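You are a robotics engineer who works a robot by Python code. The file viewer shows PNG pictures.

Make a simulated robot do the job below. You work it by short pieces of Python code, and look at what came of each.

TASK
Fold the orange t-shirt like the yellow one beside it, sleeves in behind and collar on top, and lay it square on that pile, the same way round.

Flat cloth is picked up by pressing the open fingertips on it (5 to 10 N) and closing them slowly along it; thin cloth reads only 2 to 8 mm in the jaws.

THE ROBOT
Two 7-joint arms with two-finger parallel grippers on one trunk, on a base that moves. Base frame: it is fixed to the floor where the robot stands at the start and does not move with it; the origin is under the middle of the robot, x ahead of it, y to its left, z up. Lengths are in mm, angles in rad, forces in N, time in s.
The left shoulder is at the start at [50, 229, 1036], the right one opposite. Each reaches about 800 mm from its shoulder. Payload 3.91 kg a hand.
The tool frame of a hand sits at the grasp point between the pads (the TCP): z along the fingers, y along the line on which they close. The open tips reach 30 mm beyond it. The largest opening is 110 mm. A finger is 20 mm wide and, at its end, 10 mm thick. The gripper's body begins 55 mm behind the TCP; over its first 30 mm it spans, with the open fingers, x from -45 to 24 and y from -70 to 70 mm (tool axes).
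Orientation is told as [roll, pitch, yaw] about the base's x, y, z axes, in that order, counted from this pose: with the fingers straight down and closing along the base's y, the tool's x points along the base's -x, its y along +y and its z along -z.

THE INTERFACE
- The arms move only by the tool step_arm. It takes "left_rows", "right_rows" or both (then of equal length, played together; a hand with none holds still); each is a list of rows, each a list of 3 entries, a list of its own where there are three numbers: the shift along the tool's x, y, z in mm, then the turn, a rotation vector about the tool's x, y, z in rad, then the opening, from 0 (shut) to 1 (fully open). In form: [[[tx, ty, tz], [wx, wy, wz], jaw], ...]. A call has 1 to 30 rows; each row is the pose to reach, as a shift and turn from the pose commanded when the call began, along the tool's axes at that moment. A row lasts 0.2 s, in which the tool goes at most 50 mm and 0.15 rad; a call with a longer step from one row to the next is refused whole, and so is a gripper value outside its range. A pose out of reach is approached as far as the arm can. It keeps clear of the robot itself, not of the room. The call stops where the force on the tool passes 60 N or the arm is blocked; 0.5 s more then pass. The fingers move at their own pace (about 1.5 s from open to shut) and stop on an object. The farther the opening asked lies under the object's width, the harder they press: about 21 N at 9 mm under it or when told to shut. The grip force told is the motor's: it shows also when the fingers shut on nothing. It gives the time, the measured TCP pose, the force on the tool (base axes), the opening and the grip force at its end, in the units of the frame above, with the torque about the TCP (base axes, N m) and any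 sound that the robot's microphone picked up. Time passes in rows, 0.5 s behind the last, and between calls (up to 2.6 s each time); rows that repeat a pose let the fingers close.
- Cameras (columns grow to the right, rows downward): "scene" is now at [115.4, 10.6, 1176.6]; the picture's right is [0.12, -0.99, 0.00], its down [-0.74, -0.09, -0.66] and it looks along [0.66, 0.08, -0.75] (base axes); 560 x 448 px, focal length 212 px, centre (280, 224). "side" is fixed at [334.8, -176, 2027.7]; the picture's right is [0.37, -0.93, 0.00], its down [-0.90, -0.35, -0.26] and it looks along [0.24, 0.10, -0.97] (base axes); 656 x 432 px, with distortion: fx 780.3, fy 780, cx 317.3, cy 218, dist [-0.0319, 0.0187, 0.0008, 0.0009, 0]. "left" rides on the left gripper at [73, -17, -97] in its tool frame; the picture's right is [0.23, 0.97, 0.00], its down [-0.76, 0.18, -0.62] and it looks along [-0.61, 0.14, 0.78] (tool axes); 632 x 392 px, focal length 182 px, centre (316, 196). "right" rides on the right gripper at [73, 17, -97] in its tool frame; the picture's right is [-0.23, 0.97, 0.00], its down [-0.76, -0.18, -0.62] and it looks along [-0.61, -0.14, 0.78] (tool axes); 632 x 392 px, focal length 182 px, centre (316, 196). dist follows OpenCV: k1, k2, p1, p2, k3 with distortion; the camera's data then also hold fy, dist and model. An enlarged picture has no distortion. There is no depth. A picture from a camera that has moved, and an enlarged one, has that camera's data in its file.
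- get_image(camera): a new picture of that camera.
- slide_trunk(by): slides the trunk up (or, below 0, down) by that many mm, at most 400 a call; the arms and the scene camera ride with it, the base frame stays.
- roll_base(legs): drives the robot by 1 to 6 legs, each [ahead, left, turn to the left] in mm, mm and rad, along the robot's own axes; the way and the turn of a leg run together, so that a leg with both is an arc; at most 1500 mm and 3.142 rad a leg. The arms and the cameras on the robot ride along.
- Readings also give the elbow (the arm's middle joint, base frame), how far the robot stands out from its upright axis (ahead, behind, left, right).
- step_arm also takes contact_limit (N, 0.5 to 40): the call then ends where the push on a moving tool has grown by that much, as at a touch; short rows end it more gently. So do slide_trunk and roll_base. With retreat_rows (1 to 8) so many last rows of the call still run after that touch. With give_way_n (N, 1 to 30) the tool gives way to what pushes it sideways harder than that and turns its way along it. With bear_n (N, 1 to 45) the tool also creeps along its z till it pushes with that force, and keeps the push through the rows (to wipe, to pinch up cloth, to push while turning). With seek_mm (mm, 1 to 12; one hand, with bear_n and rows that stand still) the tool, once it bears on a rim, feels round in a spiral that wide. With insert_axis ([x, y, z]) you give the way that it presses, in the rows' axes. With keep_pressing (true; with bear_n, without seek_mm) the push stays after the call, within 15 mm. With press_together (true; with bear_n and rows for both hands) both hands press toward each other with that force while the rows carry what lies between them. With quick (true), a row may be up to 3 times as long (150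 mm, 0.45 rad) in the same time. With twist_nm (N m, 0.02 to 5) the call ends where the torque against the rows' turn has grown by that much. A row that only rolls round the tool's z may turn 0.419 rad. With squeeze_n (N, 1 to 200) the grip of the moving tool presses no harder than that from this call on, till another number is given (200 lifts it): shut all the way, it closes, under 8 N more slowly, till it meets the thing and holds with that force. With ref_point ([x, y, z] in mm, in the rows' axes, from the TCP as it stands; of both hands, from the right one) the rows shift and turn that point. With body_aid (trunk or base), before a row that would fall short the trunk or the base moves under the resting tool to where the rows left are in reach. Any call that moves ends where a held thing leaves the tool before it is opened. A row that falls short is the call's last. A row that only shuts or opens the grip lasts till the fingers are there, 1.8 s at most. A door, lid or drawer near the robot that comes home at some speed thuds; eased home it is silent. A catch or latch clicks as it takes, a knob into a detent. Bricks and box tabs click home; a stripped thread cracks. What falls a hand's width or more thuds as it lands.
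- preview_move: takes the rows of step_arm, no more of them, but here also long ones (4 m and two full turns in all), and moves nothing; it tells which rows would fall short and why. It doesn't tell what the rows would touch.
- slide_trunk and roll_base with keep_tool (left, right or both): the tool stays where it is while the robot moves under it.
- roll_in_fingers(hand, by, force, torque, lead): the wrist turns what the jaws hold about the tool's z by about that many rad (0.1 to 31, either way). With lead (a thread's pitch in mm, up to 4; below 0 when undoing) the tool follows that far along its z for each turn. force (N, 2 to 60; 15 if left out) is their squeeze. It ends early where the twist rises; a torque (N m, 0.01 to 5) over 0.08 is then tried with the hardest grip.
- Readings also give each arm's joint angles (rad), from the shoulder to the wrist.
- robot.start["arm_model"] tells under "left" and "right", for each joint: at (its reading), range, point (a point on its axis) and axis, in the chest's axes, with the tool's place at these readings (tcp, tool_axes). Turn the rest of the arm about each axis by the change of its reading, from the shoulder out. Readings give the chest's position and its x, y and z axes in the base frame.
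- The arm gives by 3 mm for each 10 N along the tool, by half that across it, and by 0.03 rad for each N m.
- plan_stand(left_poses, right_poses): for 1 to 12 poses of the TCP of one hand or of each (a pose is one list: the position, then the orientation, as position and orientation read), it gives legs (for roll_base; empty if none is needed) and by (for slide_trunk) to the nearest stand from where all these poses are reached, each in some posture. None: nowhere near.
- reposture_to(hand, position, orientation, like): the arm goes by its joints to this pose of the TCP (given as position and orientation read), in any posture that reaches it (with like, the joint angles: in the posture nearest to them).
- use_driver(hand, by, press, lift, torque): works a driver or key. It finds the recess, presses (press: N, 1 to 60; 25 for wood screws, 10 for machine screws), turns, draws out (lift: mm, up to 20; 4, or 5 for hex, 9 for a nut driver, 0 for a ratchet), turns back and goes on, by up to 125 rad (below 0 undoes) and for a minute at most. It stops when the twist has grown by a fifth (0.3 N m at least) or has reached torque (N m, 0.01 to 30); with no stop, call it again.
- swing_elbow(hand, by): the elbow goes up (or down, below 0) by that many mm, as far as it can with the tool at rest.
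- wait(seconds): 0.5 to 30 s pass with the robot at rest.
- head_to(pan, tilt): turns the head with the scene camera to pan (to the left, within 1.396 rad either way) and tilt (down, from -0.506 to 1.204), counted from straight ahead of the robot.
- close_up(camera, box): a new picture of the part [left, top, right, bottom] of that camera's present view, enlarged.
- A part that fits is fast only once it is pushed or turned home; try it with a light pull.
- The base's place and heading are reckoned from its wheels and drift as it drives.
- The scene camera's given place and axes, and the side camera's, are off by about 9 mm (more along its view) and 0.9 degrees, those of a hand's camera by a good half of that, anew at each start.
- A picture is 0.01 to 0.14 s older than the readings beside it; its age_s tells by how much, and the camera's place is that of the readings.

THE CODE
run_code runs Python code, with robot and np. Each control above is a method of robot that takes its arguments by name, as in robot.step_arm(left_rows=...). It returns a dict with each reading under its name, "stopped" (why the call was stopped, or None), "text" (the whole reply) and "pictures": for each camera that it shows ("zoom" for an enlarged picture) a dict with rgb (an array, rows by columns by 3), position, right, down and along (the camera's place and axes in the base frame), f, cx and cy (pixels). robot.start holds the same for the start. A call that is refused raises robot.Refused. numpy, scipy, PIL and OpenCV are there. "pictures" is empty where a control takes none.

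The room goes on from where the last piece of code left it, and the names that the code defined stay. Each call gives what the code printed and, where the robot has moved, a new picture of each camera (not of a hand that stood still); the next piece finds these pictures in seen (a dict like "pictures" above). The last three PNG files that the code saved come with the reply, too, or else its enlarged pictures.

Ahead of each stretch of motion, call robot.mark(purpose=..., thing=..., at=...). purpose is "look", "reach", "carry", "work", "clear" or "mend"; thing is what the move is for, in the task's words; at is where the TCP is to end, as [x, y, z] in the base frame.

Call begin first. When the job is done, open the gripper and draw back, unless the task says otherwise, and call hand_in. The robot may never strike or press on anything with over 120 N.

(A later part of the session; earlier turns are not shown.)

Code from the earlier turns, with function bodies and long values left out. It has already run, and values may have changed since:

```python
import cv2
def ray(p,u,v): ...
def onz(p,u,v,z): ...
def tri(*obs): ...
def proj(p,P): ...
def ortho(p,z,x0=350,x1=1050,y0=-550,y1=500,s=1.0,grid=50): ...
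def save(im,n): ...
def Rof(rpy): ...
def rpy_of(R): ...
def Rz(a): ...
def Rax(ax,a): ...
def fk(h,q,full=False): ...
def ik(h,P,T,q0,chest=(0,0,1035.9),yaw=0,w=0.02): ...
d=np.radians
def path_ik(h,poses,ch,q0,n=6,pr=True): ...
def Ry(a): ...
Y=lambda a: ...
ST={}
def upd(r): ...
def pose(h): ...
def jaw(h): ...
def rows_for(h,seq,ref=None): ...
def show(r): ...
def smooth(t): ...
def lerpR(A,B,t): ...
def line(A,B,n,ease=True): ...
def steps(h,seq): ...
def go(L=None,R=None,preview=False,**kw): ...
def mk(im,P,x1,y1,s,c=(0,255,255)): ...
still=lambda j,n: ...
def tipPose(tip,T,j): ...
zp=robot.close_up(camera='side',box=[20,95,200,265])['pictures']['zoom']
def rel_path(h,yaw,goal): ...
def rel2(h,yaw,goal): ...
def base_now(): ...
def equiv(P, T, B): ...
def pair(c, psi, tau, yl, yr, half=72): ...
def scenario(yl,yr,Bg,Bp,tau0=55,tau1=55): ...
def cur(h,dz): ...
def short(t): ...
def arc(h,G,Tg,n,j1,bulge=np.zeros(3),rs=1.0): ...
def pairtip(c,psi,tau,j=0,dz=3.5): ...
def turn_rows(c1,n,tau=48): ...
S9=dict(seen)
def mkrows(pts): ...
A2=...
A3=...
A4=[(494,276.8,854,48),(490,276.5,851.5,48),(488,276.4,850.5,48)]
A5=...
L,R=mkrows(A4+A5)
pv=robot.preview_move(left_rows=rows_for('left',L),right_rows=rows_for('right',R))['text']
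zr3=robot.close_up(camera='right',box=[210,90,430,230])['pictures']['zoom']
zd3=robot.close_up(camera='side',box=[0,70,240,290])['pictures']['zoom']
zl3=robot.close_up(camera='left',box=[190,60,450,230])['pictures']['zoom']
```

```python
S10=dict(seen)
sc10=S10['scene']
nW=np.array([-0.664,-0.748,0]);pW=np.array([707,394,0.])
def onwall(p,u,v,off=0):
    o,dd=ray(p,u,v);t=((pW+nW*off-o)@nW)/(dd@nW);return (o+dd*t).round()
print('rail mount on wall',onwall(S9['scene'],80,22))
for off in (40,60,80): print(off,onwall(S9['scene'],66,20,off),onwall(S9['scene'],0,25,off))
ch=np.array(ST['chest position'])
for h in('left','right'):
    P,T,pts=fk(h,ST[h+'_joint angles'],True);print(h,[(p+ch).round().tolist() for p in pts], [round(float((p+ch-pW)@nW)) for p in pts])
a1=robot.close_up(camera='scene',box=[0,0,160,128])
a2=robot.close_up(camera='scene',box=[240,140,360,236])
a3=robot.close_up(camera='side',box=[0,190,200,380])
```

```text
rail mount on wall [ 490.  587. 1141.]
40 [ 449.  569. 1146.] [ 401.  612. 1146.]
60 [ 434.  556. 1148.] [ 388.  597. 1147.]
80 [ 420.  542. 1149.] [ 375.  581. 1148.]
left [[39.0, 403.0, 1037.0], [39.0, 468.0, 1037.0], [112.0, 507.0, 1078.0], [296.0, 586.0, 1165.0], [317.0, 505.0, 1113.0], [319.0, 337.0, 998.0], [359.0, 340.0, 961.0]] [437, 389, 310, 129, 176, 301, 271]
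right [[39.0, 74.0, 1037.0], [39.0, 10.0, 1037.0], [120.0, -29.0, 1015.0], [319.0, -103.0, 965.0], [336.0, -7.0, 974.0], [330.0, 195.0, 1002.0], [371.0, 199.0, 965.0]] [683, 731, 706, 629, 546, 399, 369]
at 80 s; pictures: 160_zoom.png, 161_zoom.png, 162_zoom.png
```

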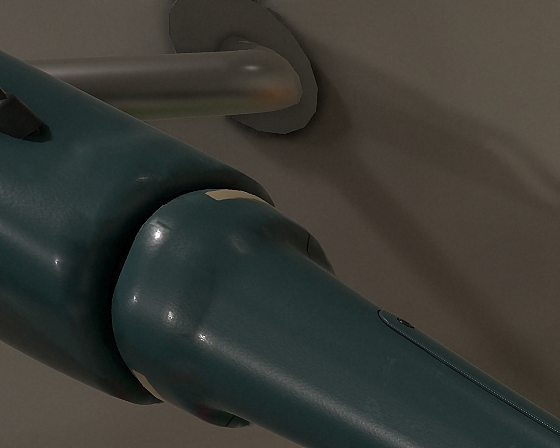

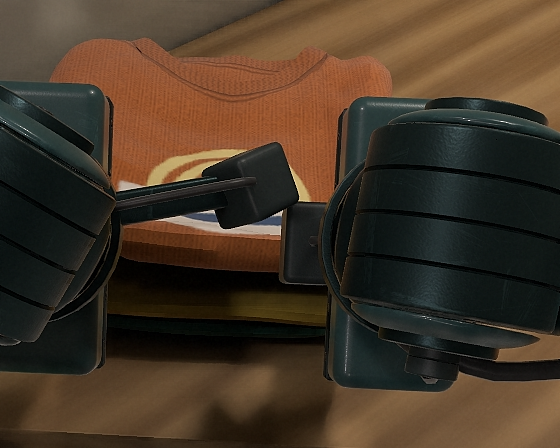

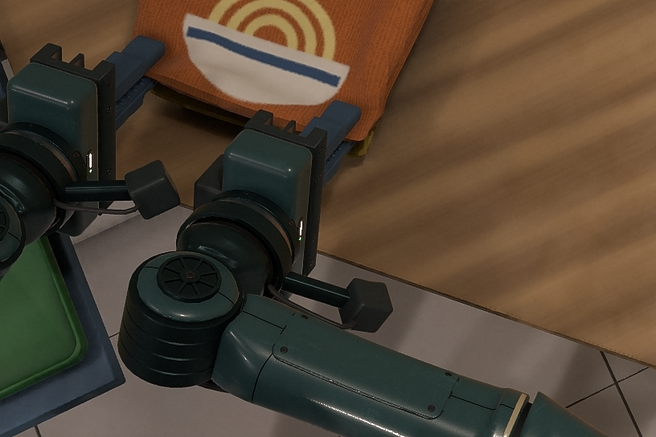

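```python
robot.mark(purpose='mend',thing='take the left elbow off the wall rail',at=ST['left_position'])
r=upd(robot.swing_elbow(hand='left',by=70));show(r)
e=np.array(ST['left_elbow']);print('elbow to wall',(e-pW)@nW)
```

```text
stopped None
clock: 81.3
left_position: [460.5, 345.6, 870.7]
left_orientation: [-0.845, 0.0, 1.637]
left_force: [-1.2, 0.3, -2.3]
left_wrist_torque: [-0.04, -0.36, -0.07]
left_grip_width: 7.6
left_finger_force: 14.5
left_joint angles: [2.311, 0.211, -2.494, 2.206, -2.293, 0.981, 0.757]
left_elbow: [276.9, 520.1, 1231.1]
right_position: [470.4, 203.9, 873.3]
right_orientation: [-0.834, -0.002, 1.642]
right_force: [-0.2, -1.1, -0.5]
right_wrist_torque: [0.11, -0.16, 0.16]
right_grip_width: 7.1
right_finger_force: 13.9
right_joint angles: [1.307, 0.435, -1.428, 2.065, -2.602, 1.627, 3.007]
right_elbow: [317.1, -104.1, 964.1]
trunk travel left (down, up): [-256.0, 247.0]
robot x, y, heading: [-8.0, 237.6, -0.004]
chest position: [-11.2, 238.8, 1036.5]
elbow to wall 191.2636
at 81 s; pictures: scene, side
```

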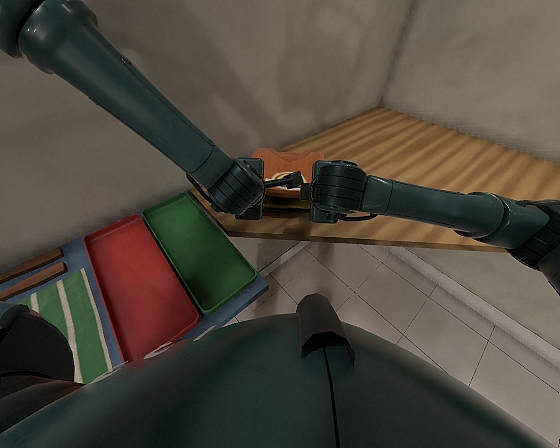

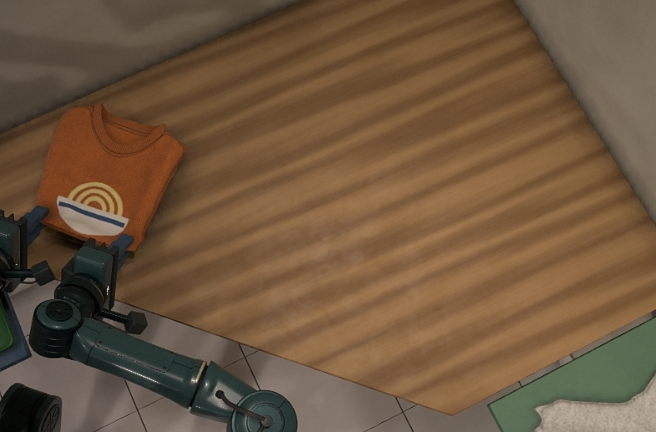

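```python
A5=[(486,276.3,852,48,.14),(483,276.1,854,48,.2),(476,275.6,858,48,.22),(464,274.8,866,47,.23),(451,274,878,44,.26),(441,273,897,39,.32)]
L,R=mkrows(A5)
pv=robot.preview_move(left_rows=rows_for('left',L),right_rows=rows_for('right',R))['text'];print(pv,steps('left',L),steps('right',R))
if 'every row is in reach' in pv:
    robot.mark(purpose='clear',thing='let go of the orange t-shirt on the pile',at=L[-1][0].round().tolist())
    r=go(L,R)
    e=np.array(ST['left_elbow']);print('elbow to wall',(e-pW)@nW)
    zr3=robot.close_up(camera='right',box=[200,70,420,220])['pictures']['zoom']
    zd3=robot.close_up(camera='side',box=[0,70,240,290])['pictures']['zoom']
    zl3=robot.close_up(camera='left',box=[170,0,460,200])['pictures']['zoom']
    save(zr3['rgb'],'o1.png');save(zl3['rgb'],'o2.png');save(ortho(zd3,855,420,740,140,440,2.5),'o3.png')
```

```text
every row is in reach [22.257  0.087] [22.257  0.087]
stopped None
clock: 83.3
left_position: [417.1, 342.5, 920.5]
left_orientation: [-0.677, 0.0, 1.64]
left_force: [-1.0, 0.3, -1.8]
left_wrist_torque: [0.0, -0.25, -0.03]
left_grip_width: 35.2
left_finger_force: 0.0
left_joint angles: [2.347, 0.44, -2.224, 2.276, -1.906, 1.1, 0.379]
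left_elbow: [253.8, 584.0, 1230.0]
right_position: [427.6, 201.2, 924.2]
right_orientation: [-0.681, 0.0, 1.642]
right_force: [0.1, -0.9, -0.6]
right_wrist_torque: [0.12, -0.09, 0.06]
right_grip_width: 35.2
right_finger_force: 0.1
right_joint angles: [1.354, 0.396, -1.241, 2.14, -2.323, 1.847, 2.985]
right_elbow: [325.1, -93.9, 980.0]
left joints allow a turn about the tool's z of: [3.491, -2.793]
right joints allow a turn about the tool's z of: [0.175, -6.283]
trunk travel left (down, up): [-256.0, 247.0]
robot x, y, heading: [-8.0, 237.6, -0.004]
chest position: [-10.9, 239.1, 1036.9]
elbow to wall 158.8048
at 83 s; pictures: scene, right, left, side, o1.png, o2.png, o3.png
```

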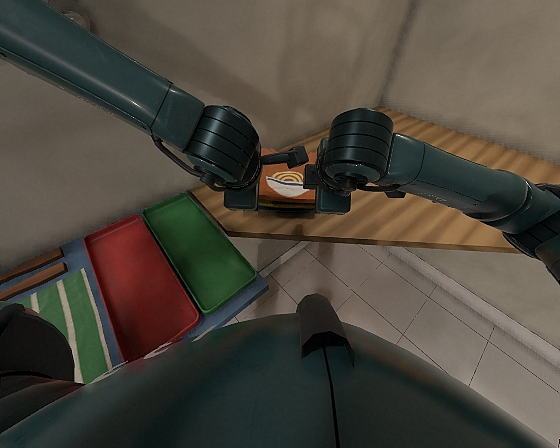

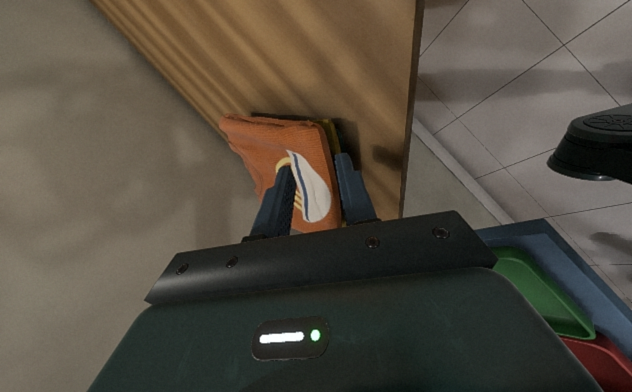

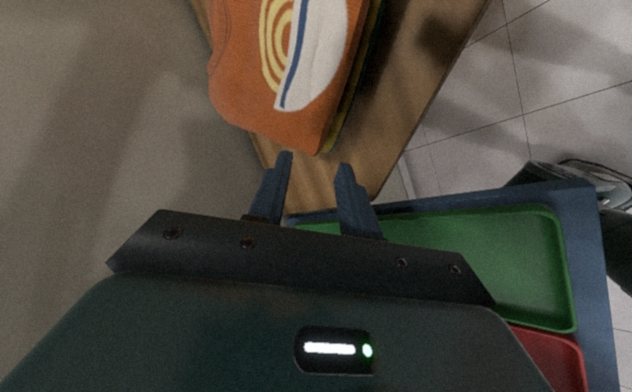

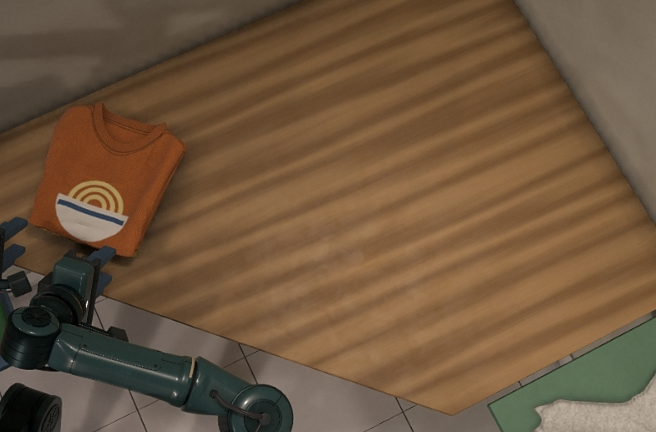

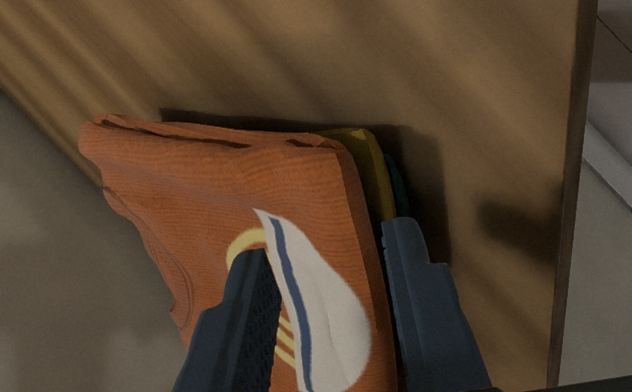

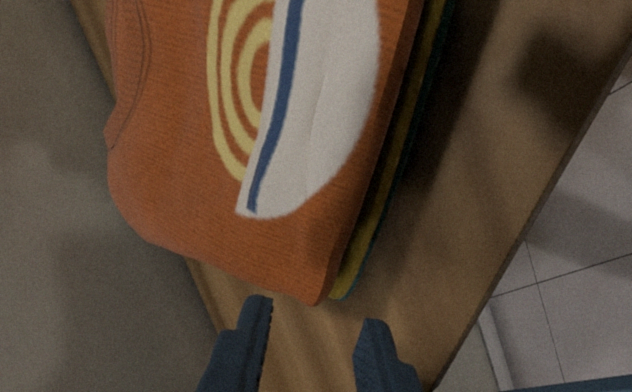

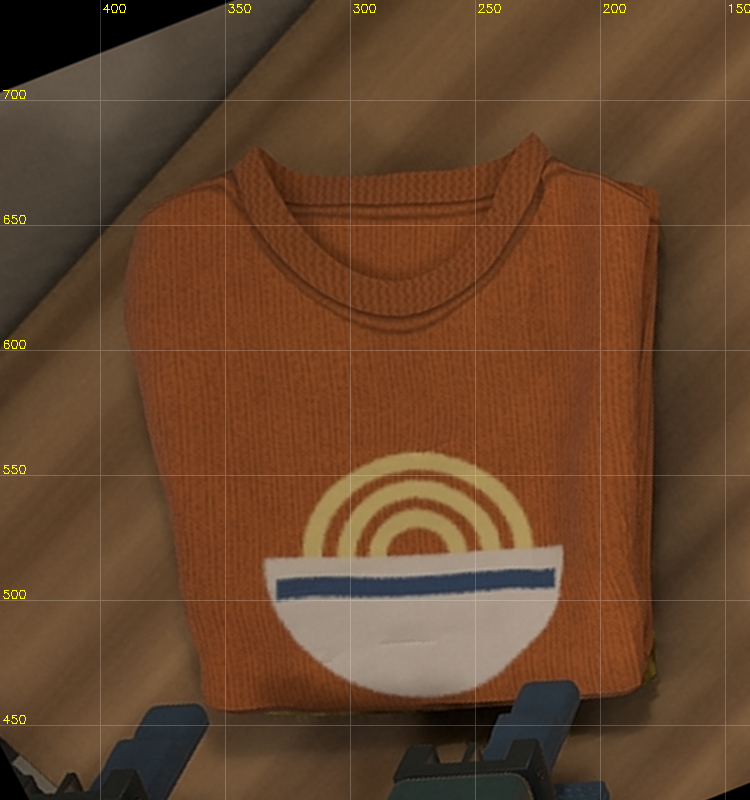

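```python
TE=Rax([0,1,0],-d(12))@Y(94)
L=arc('left',[415,300,1075],TE,8,1.0,np.array([-8,8,0.]));R=arc('right',[425,70,1075],Rax([0,1,0],-d(12))@Y(110),8,1.0,np.array([-8,0,0.]))
for s in (L,R):
    for i in range(len(s)): s[i]=(s[i][0],s[i][1],min(1,.32+.68*(i+1)/7))
pv=robot.preview_move(left_rows=rows_for('left',L),right_rows=rows_for('right',R))['text'];print(pv,steps('left',L),steps('right',R))
if 'every row is in reach' in pv:
    robot.mark(purpose='clear',thing='draw the hands back from the pile',at=[415,300,1075])
    r=go(L,R)
    e=np.array(ST['left_elbow']);print('elbow to wall',(e-pW)@nW)
    zc=robot.close_up(camera='scene',box=[230,130,345,222])['pictures']['zoom']
    zd3=robot.close_up(camera='side',box=[0,70,240,290])['pictures']['zoom']
```

```text
every row is in reach [24.941  0.072] [30.864  0.085]
stopped None
clock: 85.3
left_position: [414.7, 298.7, 1074.9]
left_orientation: [-0.206, 0.014, 1.637]
left_force: [-0.3, -0.1, -0.8]
left_wrist_torque: [0.01, -0.05, 0.0]
left_grip_width: 109.7
left_finger_force: 0.1
left_joint angles: [2.428, 0.387, -1.915, 1.679, -0.983, 1.457, -0.346]
left_elbow: [237.9, 566.1, 1255.0]
right_position: [424.0, 69.6, 1075.3]
right_orientation: [-0.195, 0.07, 1.911]
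right_force: [0.1, -0.1, -0.2]
right_wrist_torque: [0.02, -0.01, -0.02]
right_grip_width: 109.7
right_finger_force: 0.0
right_joint angles: [2.019, 0.71, -1.408, 1.77, -1.319, 1.841, 2.328]
right_elbow: [258.9, -178.1, 1147.9]
left joints allow a turn about the tool's z of: [2.793, -3.84]
right joints allow a turn about the tool's z of: [0.698, -5.236]
trunk travel left (down, up): [-256.0, 247.0]
robot x, y, heading: [-8.1, 237.6, -0.004]
chest position: [-11.3, 239.2, 1037.3]
elbow to wall 182.75160000000002
at 85 s; pictures: scene, right, left, side, 173_zoom.png, 174_zoom.png
```

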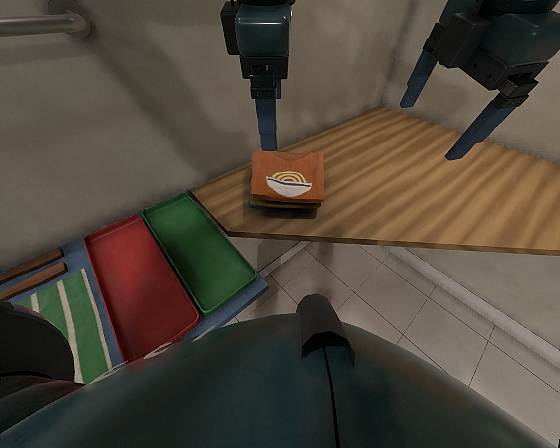

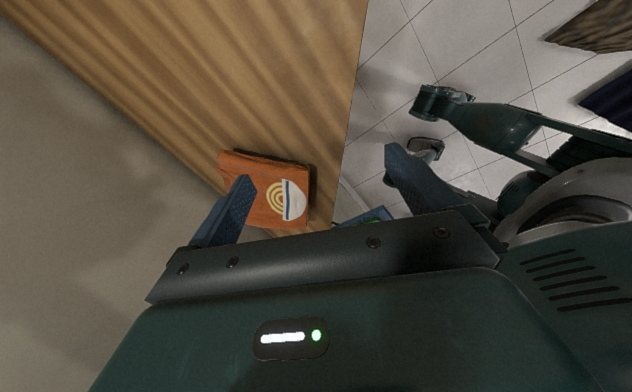

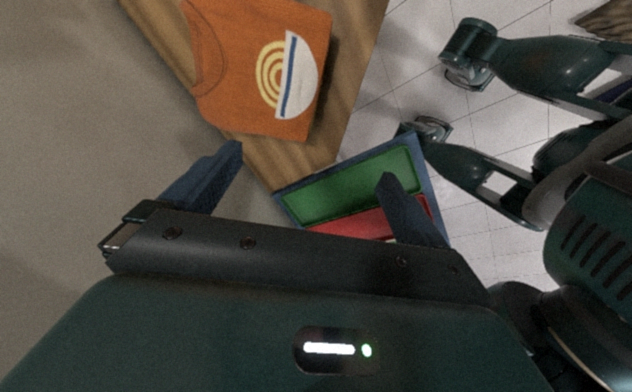

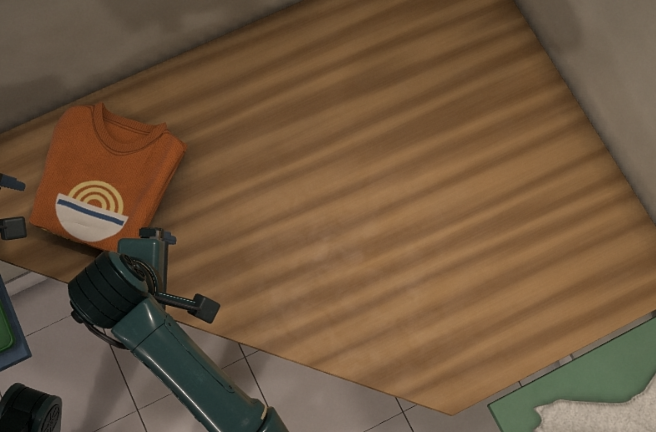

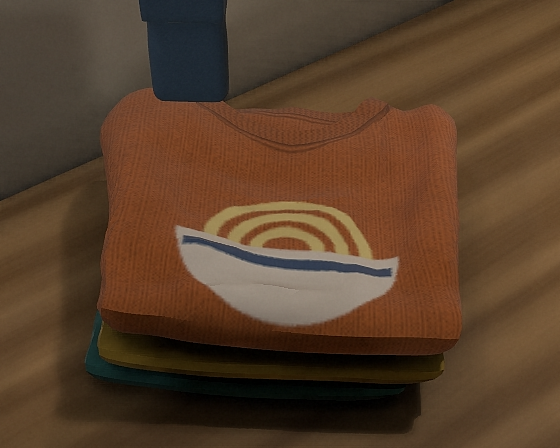

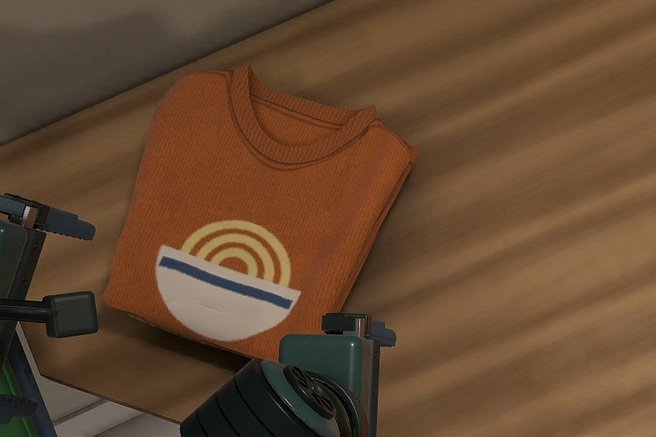

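```python
SF=dict(seen)
zl=robot.close_up(camera='left',box=[150,0,370,160])['pictures']['zoom']
zr=robot.close_up(camera='right',box=[205,135,335,245])['pictures']['zoom']
print('print L',tri((zc,176,225),(zd3,160,244)));print('print R',tri((zc,398,257),(zd3,300,291)))
print('collar apex',tri((zc,292,152),(zd3,283,169)));print('near-left',tri((zc,99,308),(zd3,105,300)))
print('collar tip R',tri((zc,372,99),(zd3,375,105)))
print('left shoulder',tri((zc,112,112),(zd3,168,92)));print('right shoulder',tri((zc,448,114),(zd3,408,150)))
def mask_o(im):
    h=cv2.cvtColor(im,cv2.COLOR_RGB2HSV);return h
oy=ortho(zp,835,420,740,140,440,2.5,0);oo=ortho(zd3,858,420,740,140,440,2.5,0)
hy=mask_o(oy);my=((hy[...,0]>=18)&(hy[...,0]<=30)&(hy[...,1]>165)).astype(np.uint8)
my=cv2.morphologyEx(my,cv2.MORPH_OPEN,np.ones((7,7)));cy_=max(cv2.findContours(my,cv2.RETR_EXTERNAL,cv2.CHAIN_APPROX_NONE)[0],key=cv2.contourArea)
im=oo.copy();cv2.drawContours(im,[cy_],-1,(255,255,0),1)
save(zl['rgb'],'o1.png');save(zr['rgb'],'o2.png');save(im,'o3.png')
```

```text
print L (array([513.1, 328.6, 876.7]), [2.1, 2.1])
print R (array([522.6, 218.2, 858.8]), [3.8, 3.8])
collar apex (array([610. , 276.7, 858.2]), [5.8, 5.8])
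near-left (array([458. , 354.2, 867.2]), [4.0, 4.0])
collar tip R (array([690.9, 234.2, 847.7]), [5.8, 5.8])
left shoulder (array([633. , 385.9, 864.1]), [2.2, 2.2])
right shoulder (array([662.7, 189.9, 856.9]), [5.6, 5.6])
at 85 s; pictures: o1.png, o2.png, o3.png
```

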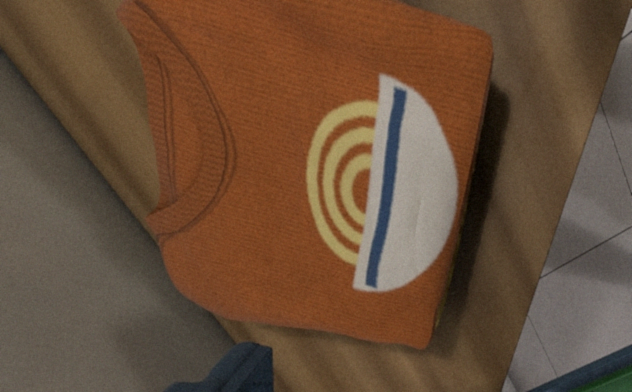

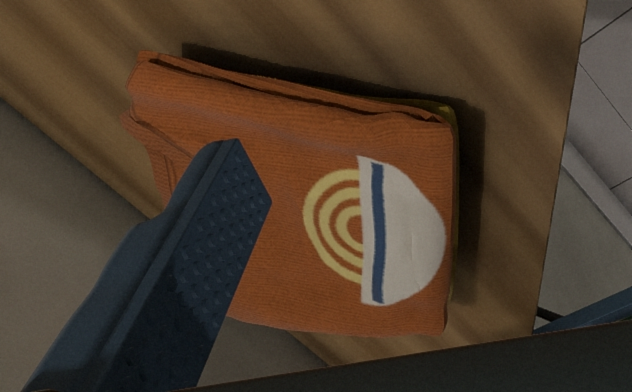

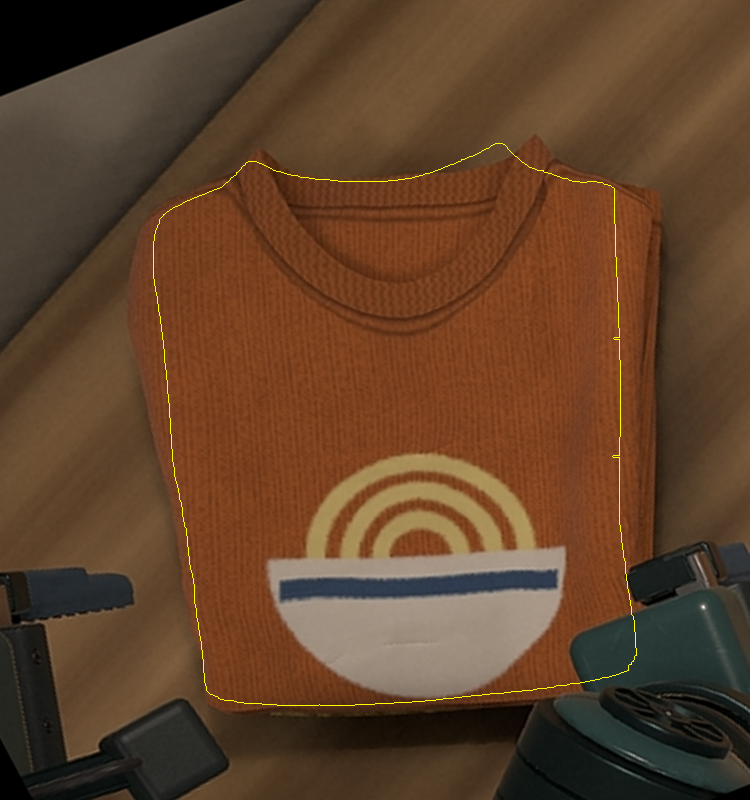

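```python
print('print L',tri((zl,354,289),(zr,361,304)),tri((zl,354,289),(zr,361,304),(zc,176,225),(zd3,160,244)))
print('print R',tri((zl,379,73),(zr,358,156)),tri((zl,379,73),(zr,358,156),(zc,398,257),(zd3,300,291)))
print('ring top',tri((zl,307,175),(zr,303,215),(zd3,247,221)))
print('collar tip L',tri((zl,146,217),(zd3,247,64)))
print('near-left',tri((zl,428,346),(zr,444,333),(zd3,105,303)))
b1=robot.close_up(camera='scene',box=[240,165,300,213])
b2=robot.close_up(camera='left',box=[185,80,325,160])
```

```text
print L (array([520.3, 330.6, 873. ]), [0.5, 0.5]) (array([517.5, 329.5, 874.3]), [1.8, 2.8, 1.8, 4.7])
print R (array([529.1, 218.1, 859. ]), [0.8, 0.8]) (array([526.8, 218.2, 857.8]), [3.4, 1.8, 3.1, 6.1])
ring top (array([563.1, 276.8, 859.9]), [2.5, 4.1, 5.4])
collar tip L (array([680.4, 338.7, 858.8]), [1.8, 1.8])
near-left (array([460.1, 352.5, 862. ]), [2.7, 1.9, 4.3])
at 85 s; pictures: 178_zoom.png, 179_zoom.png
```

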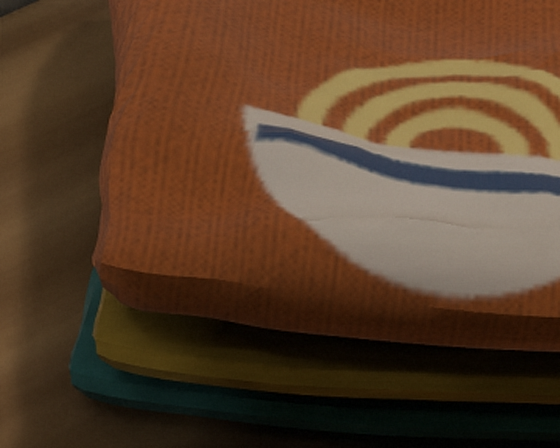

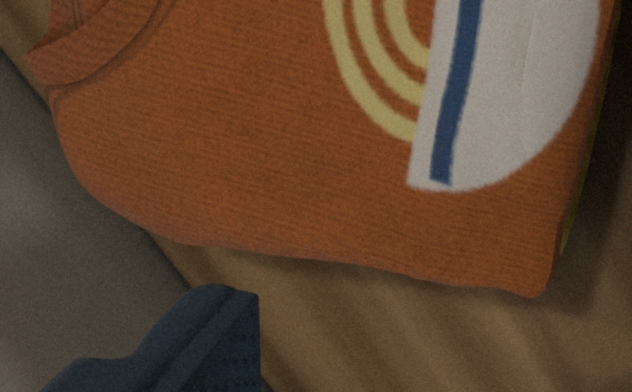

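Request:
hand_in()

```text
Handed in.
```

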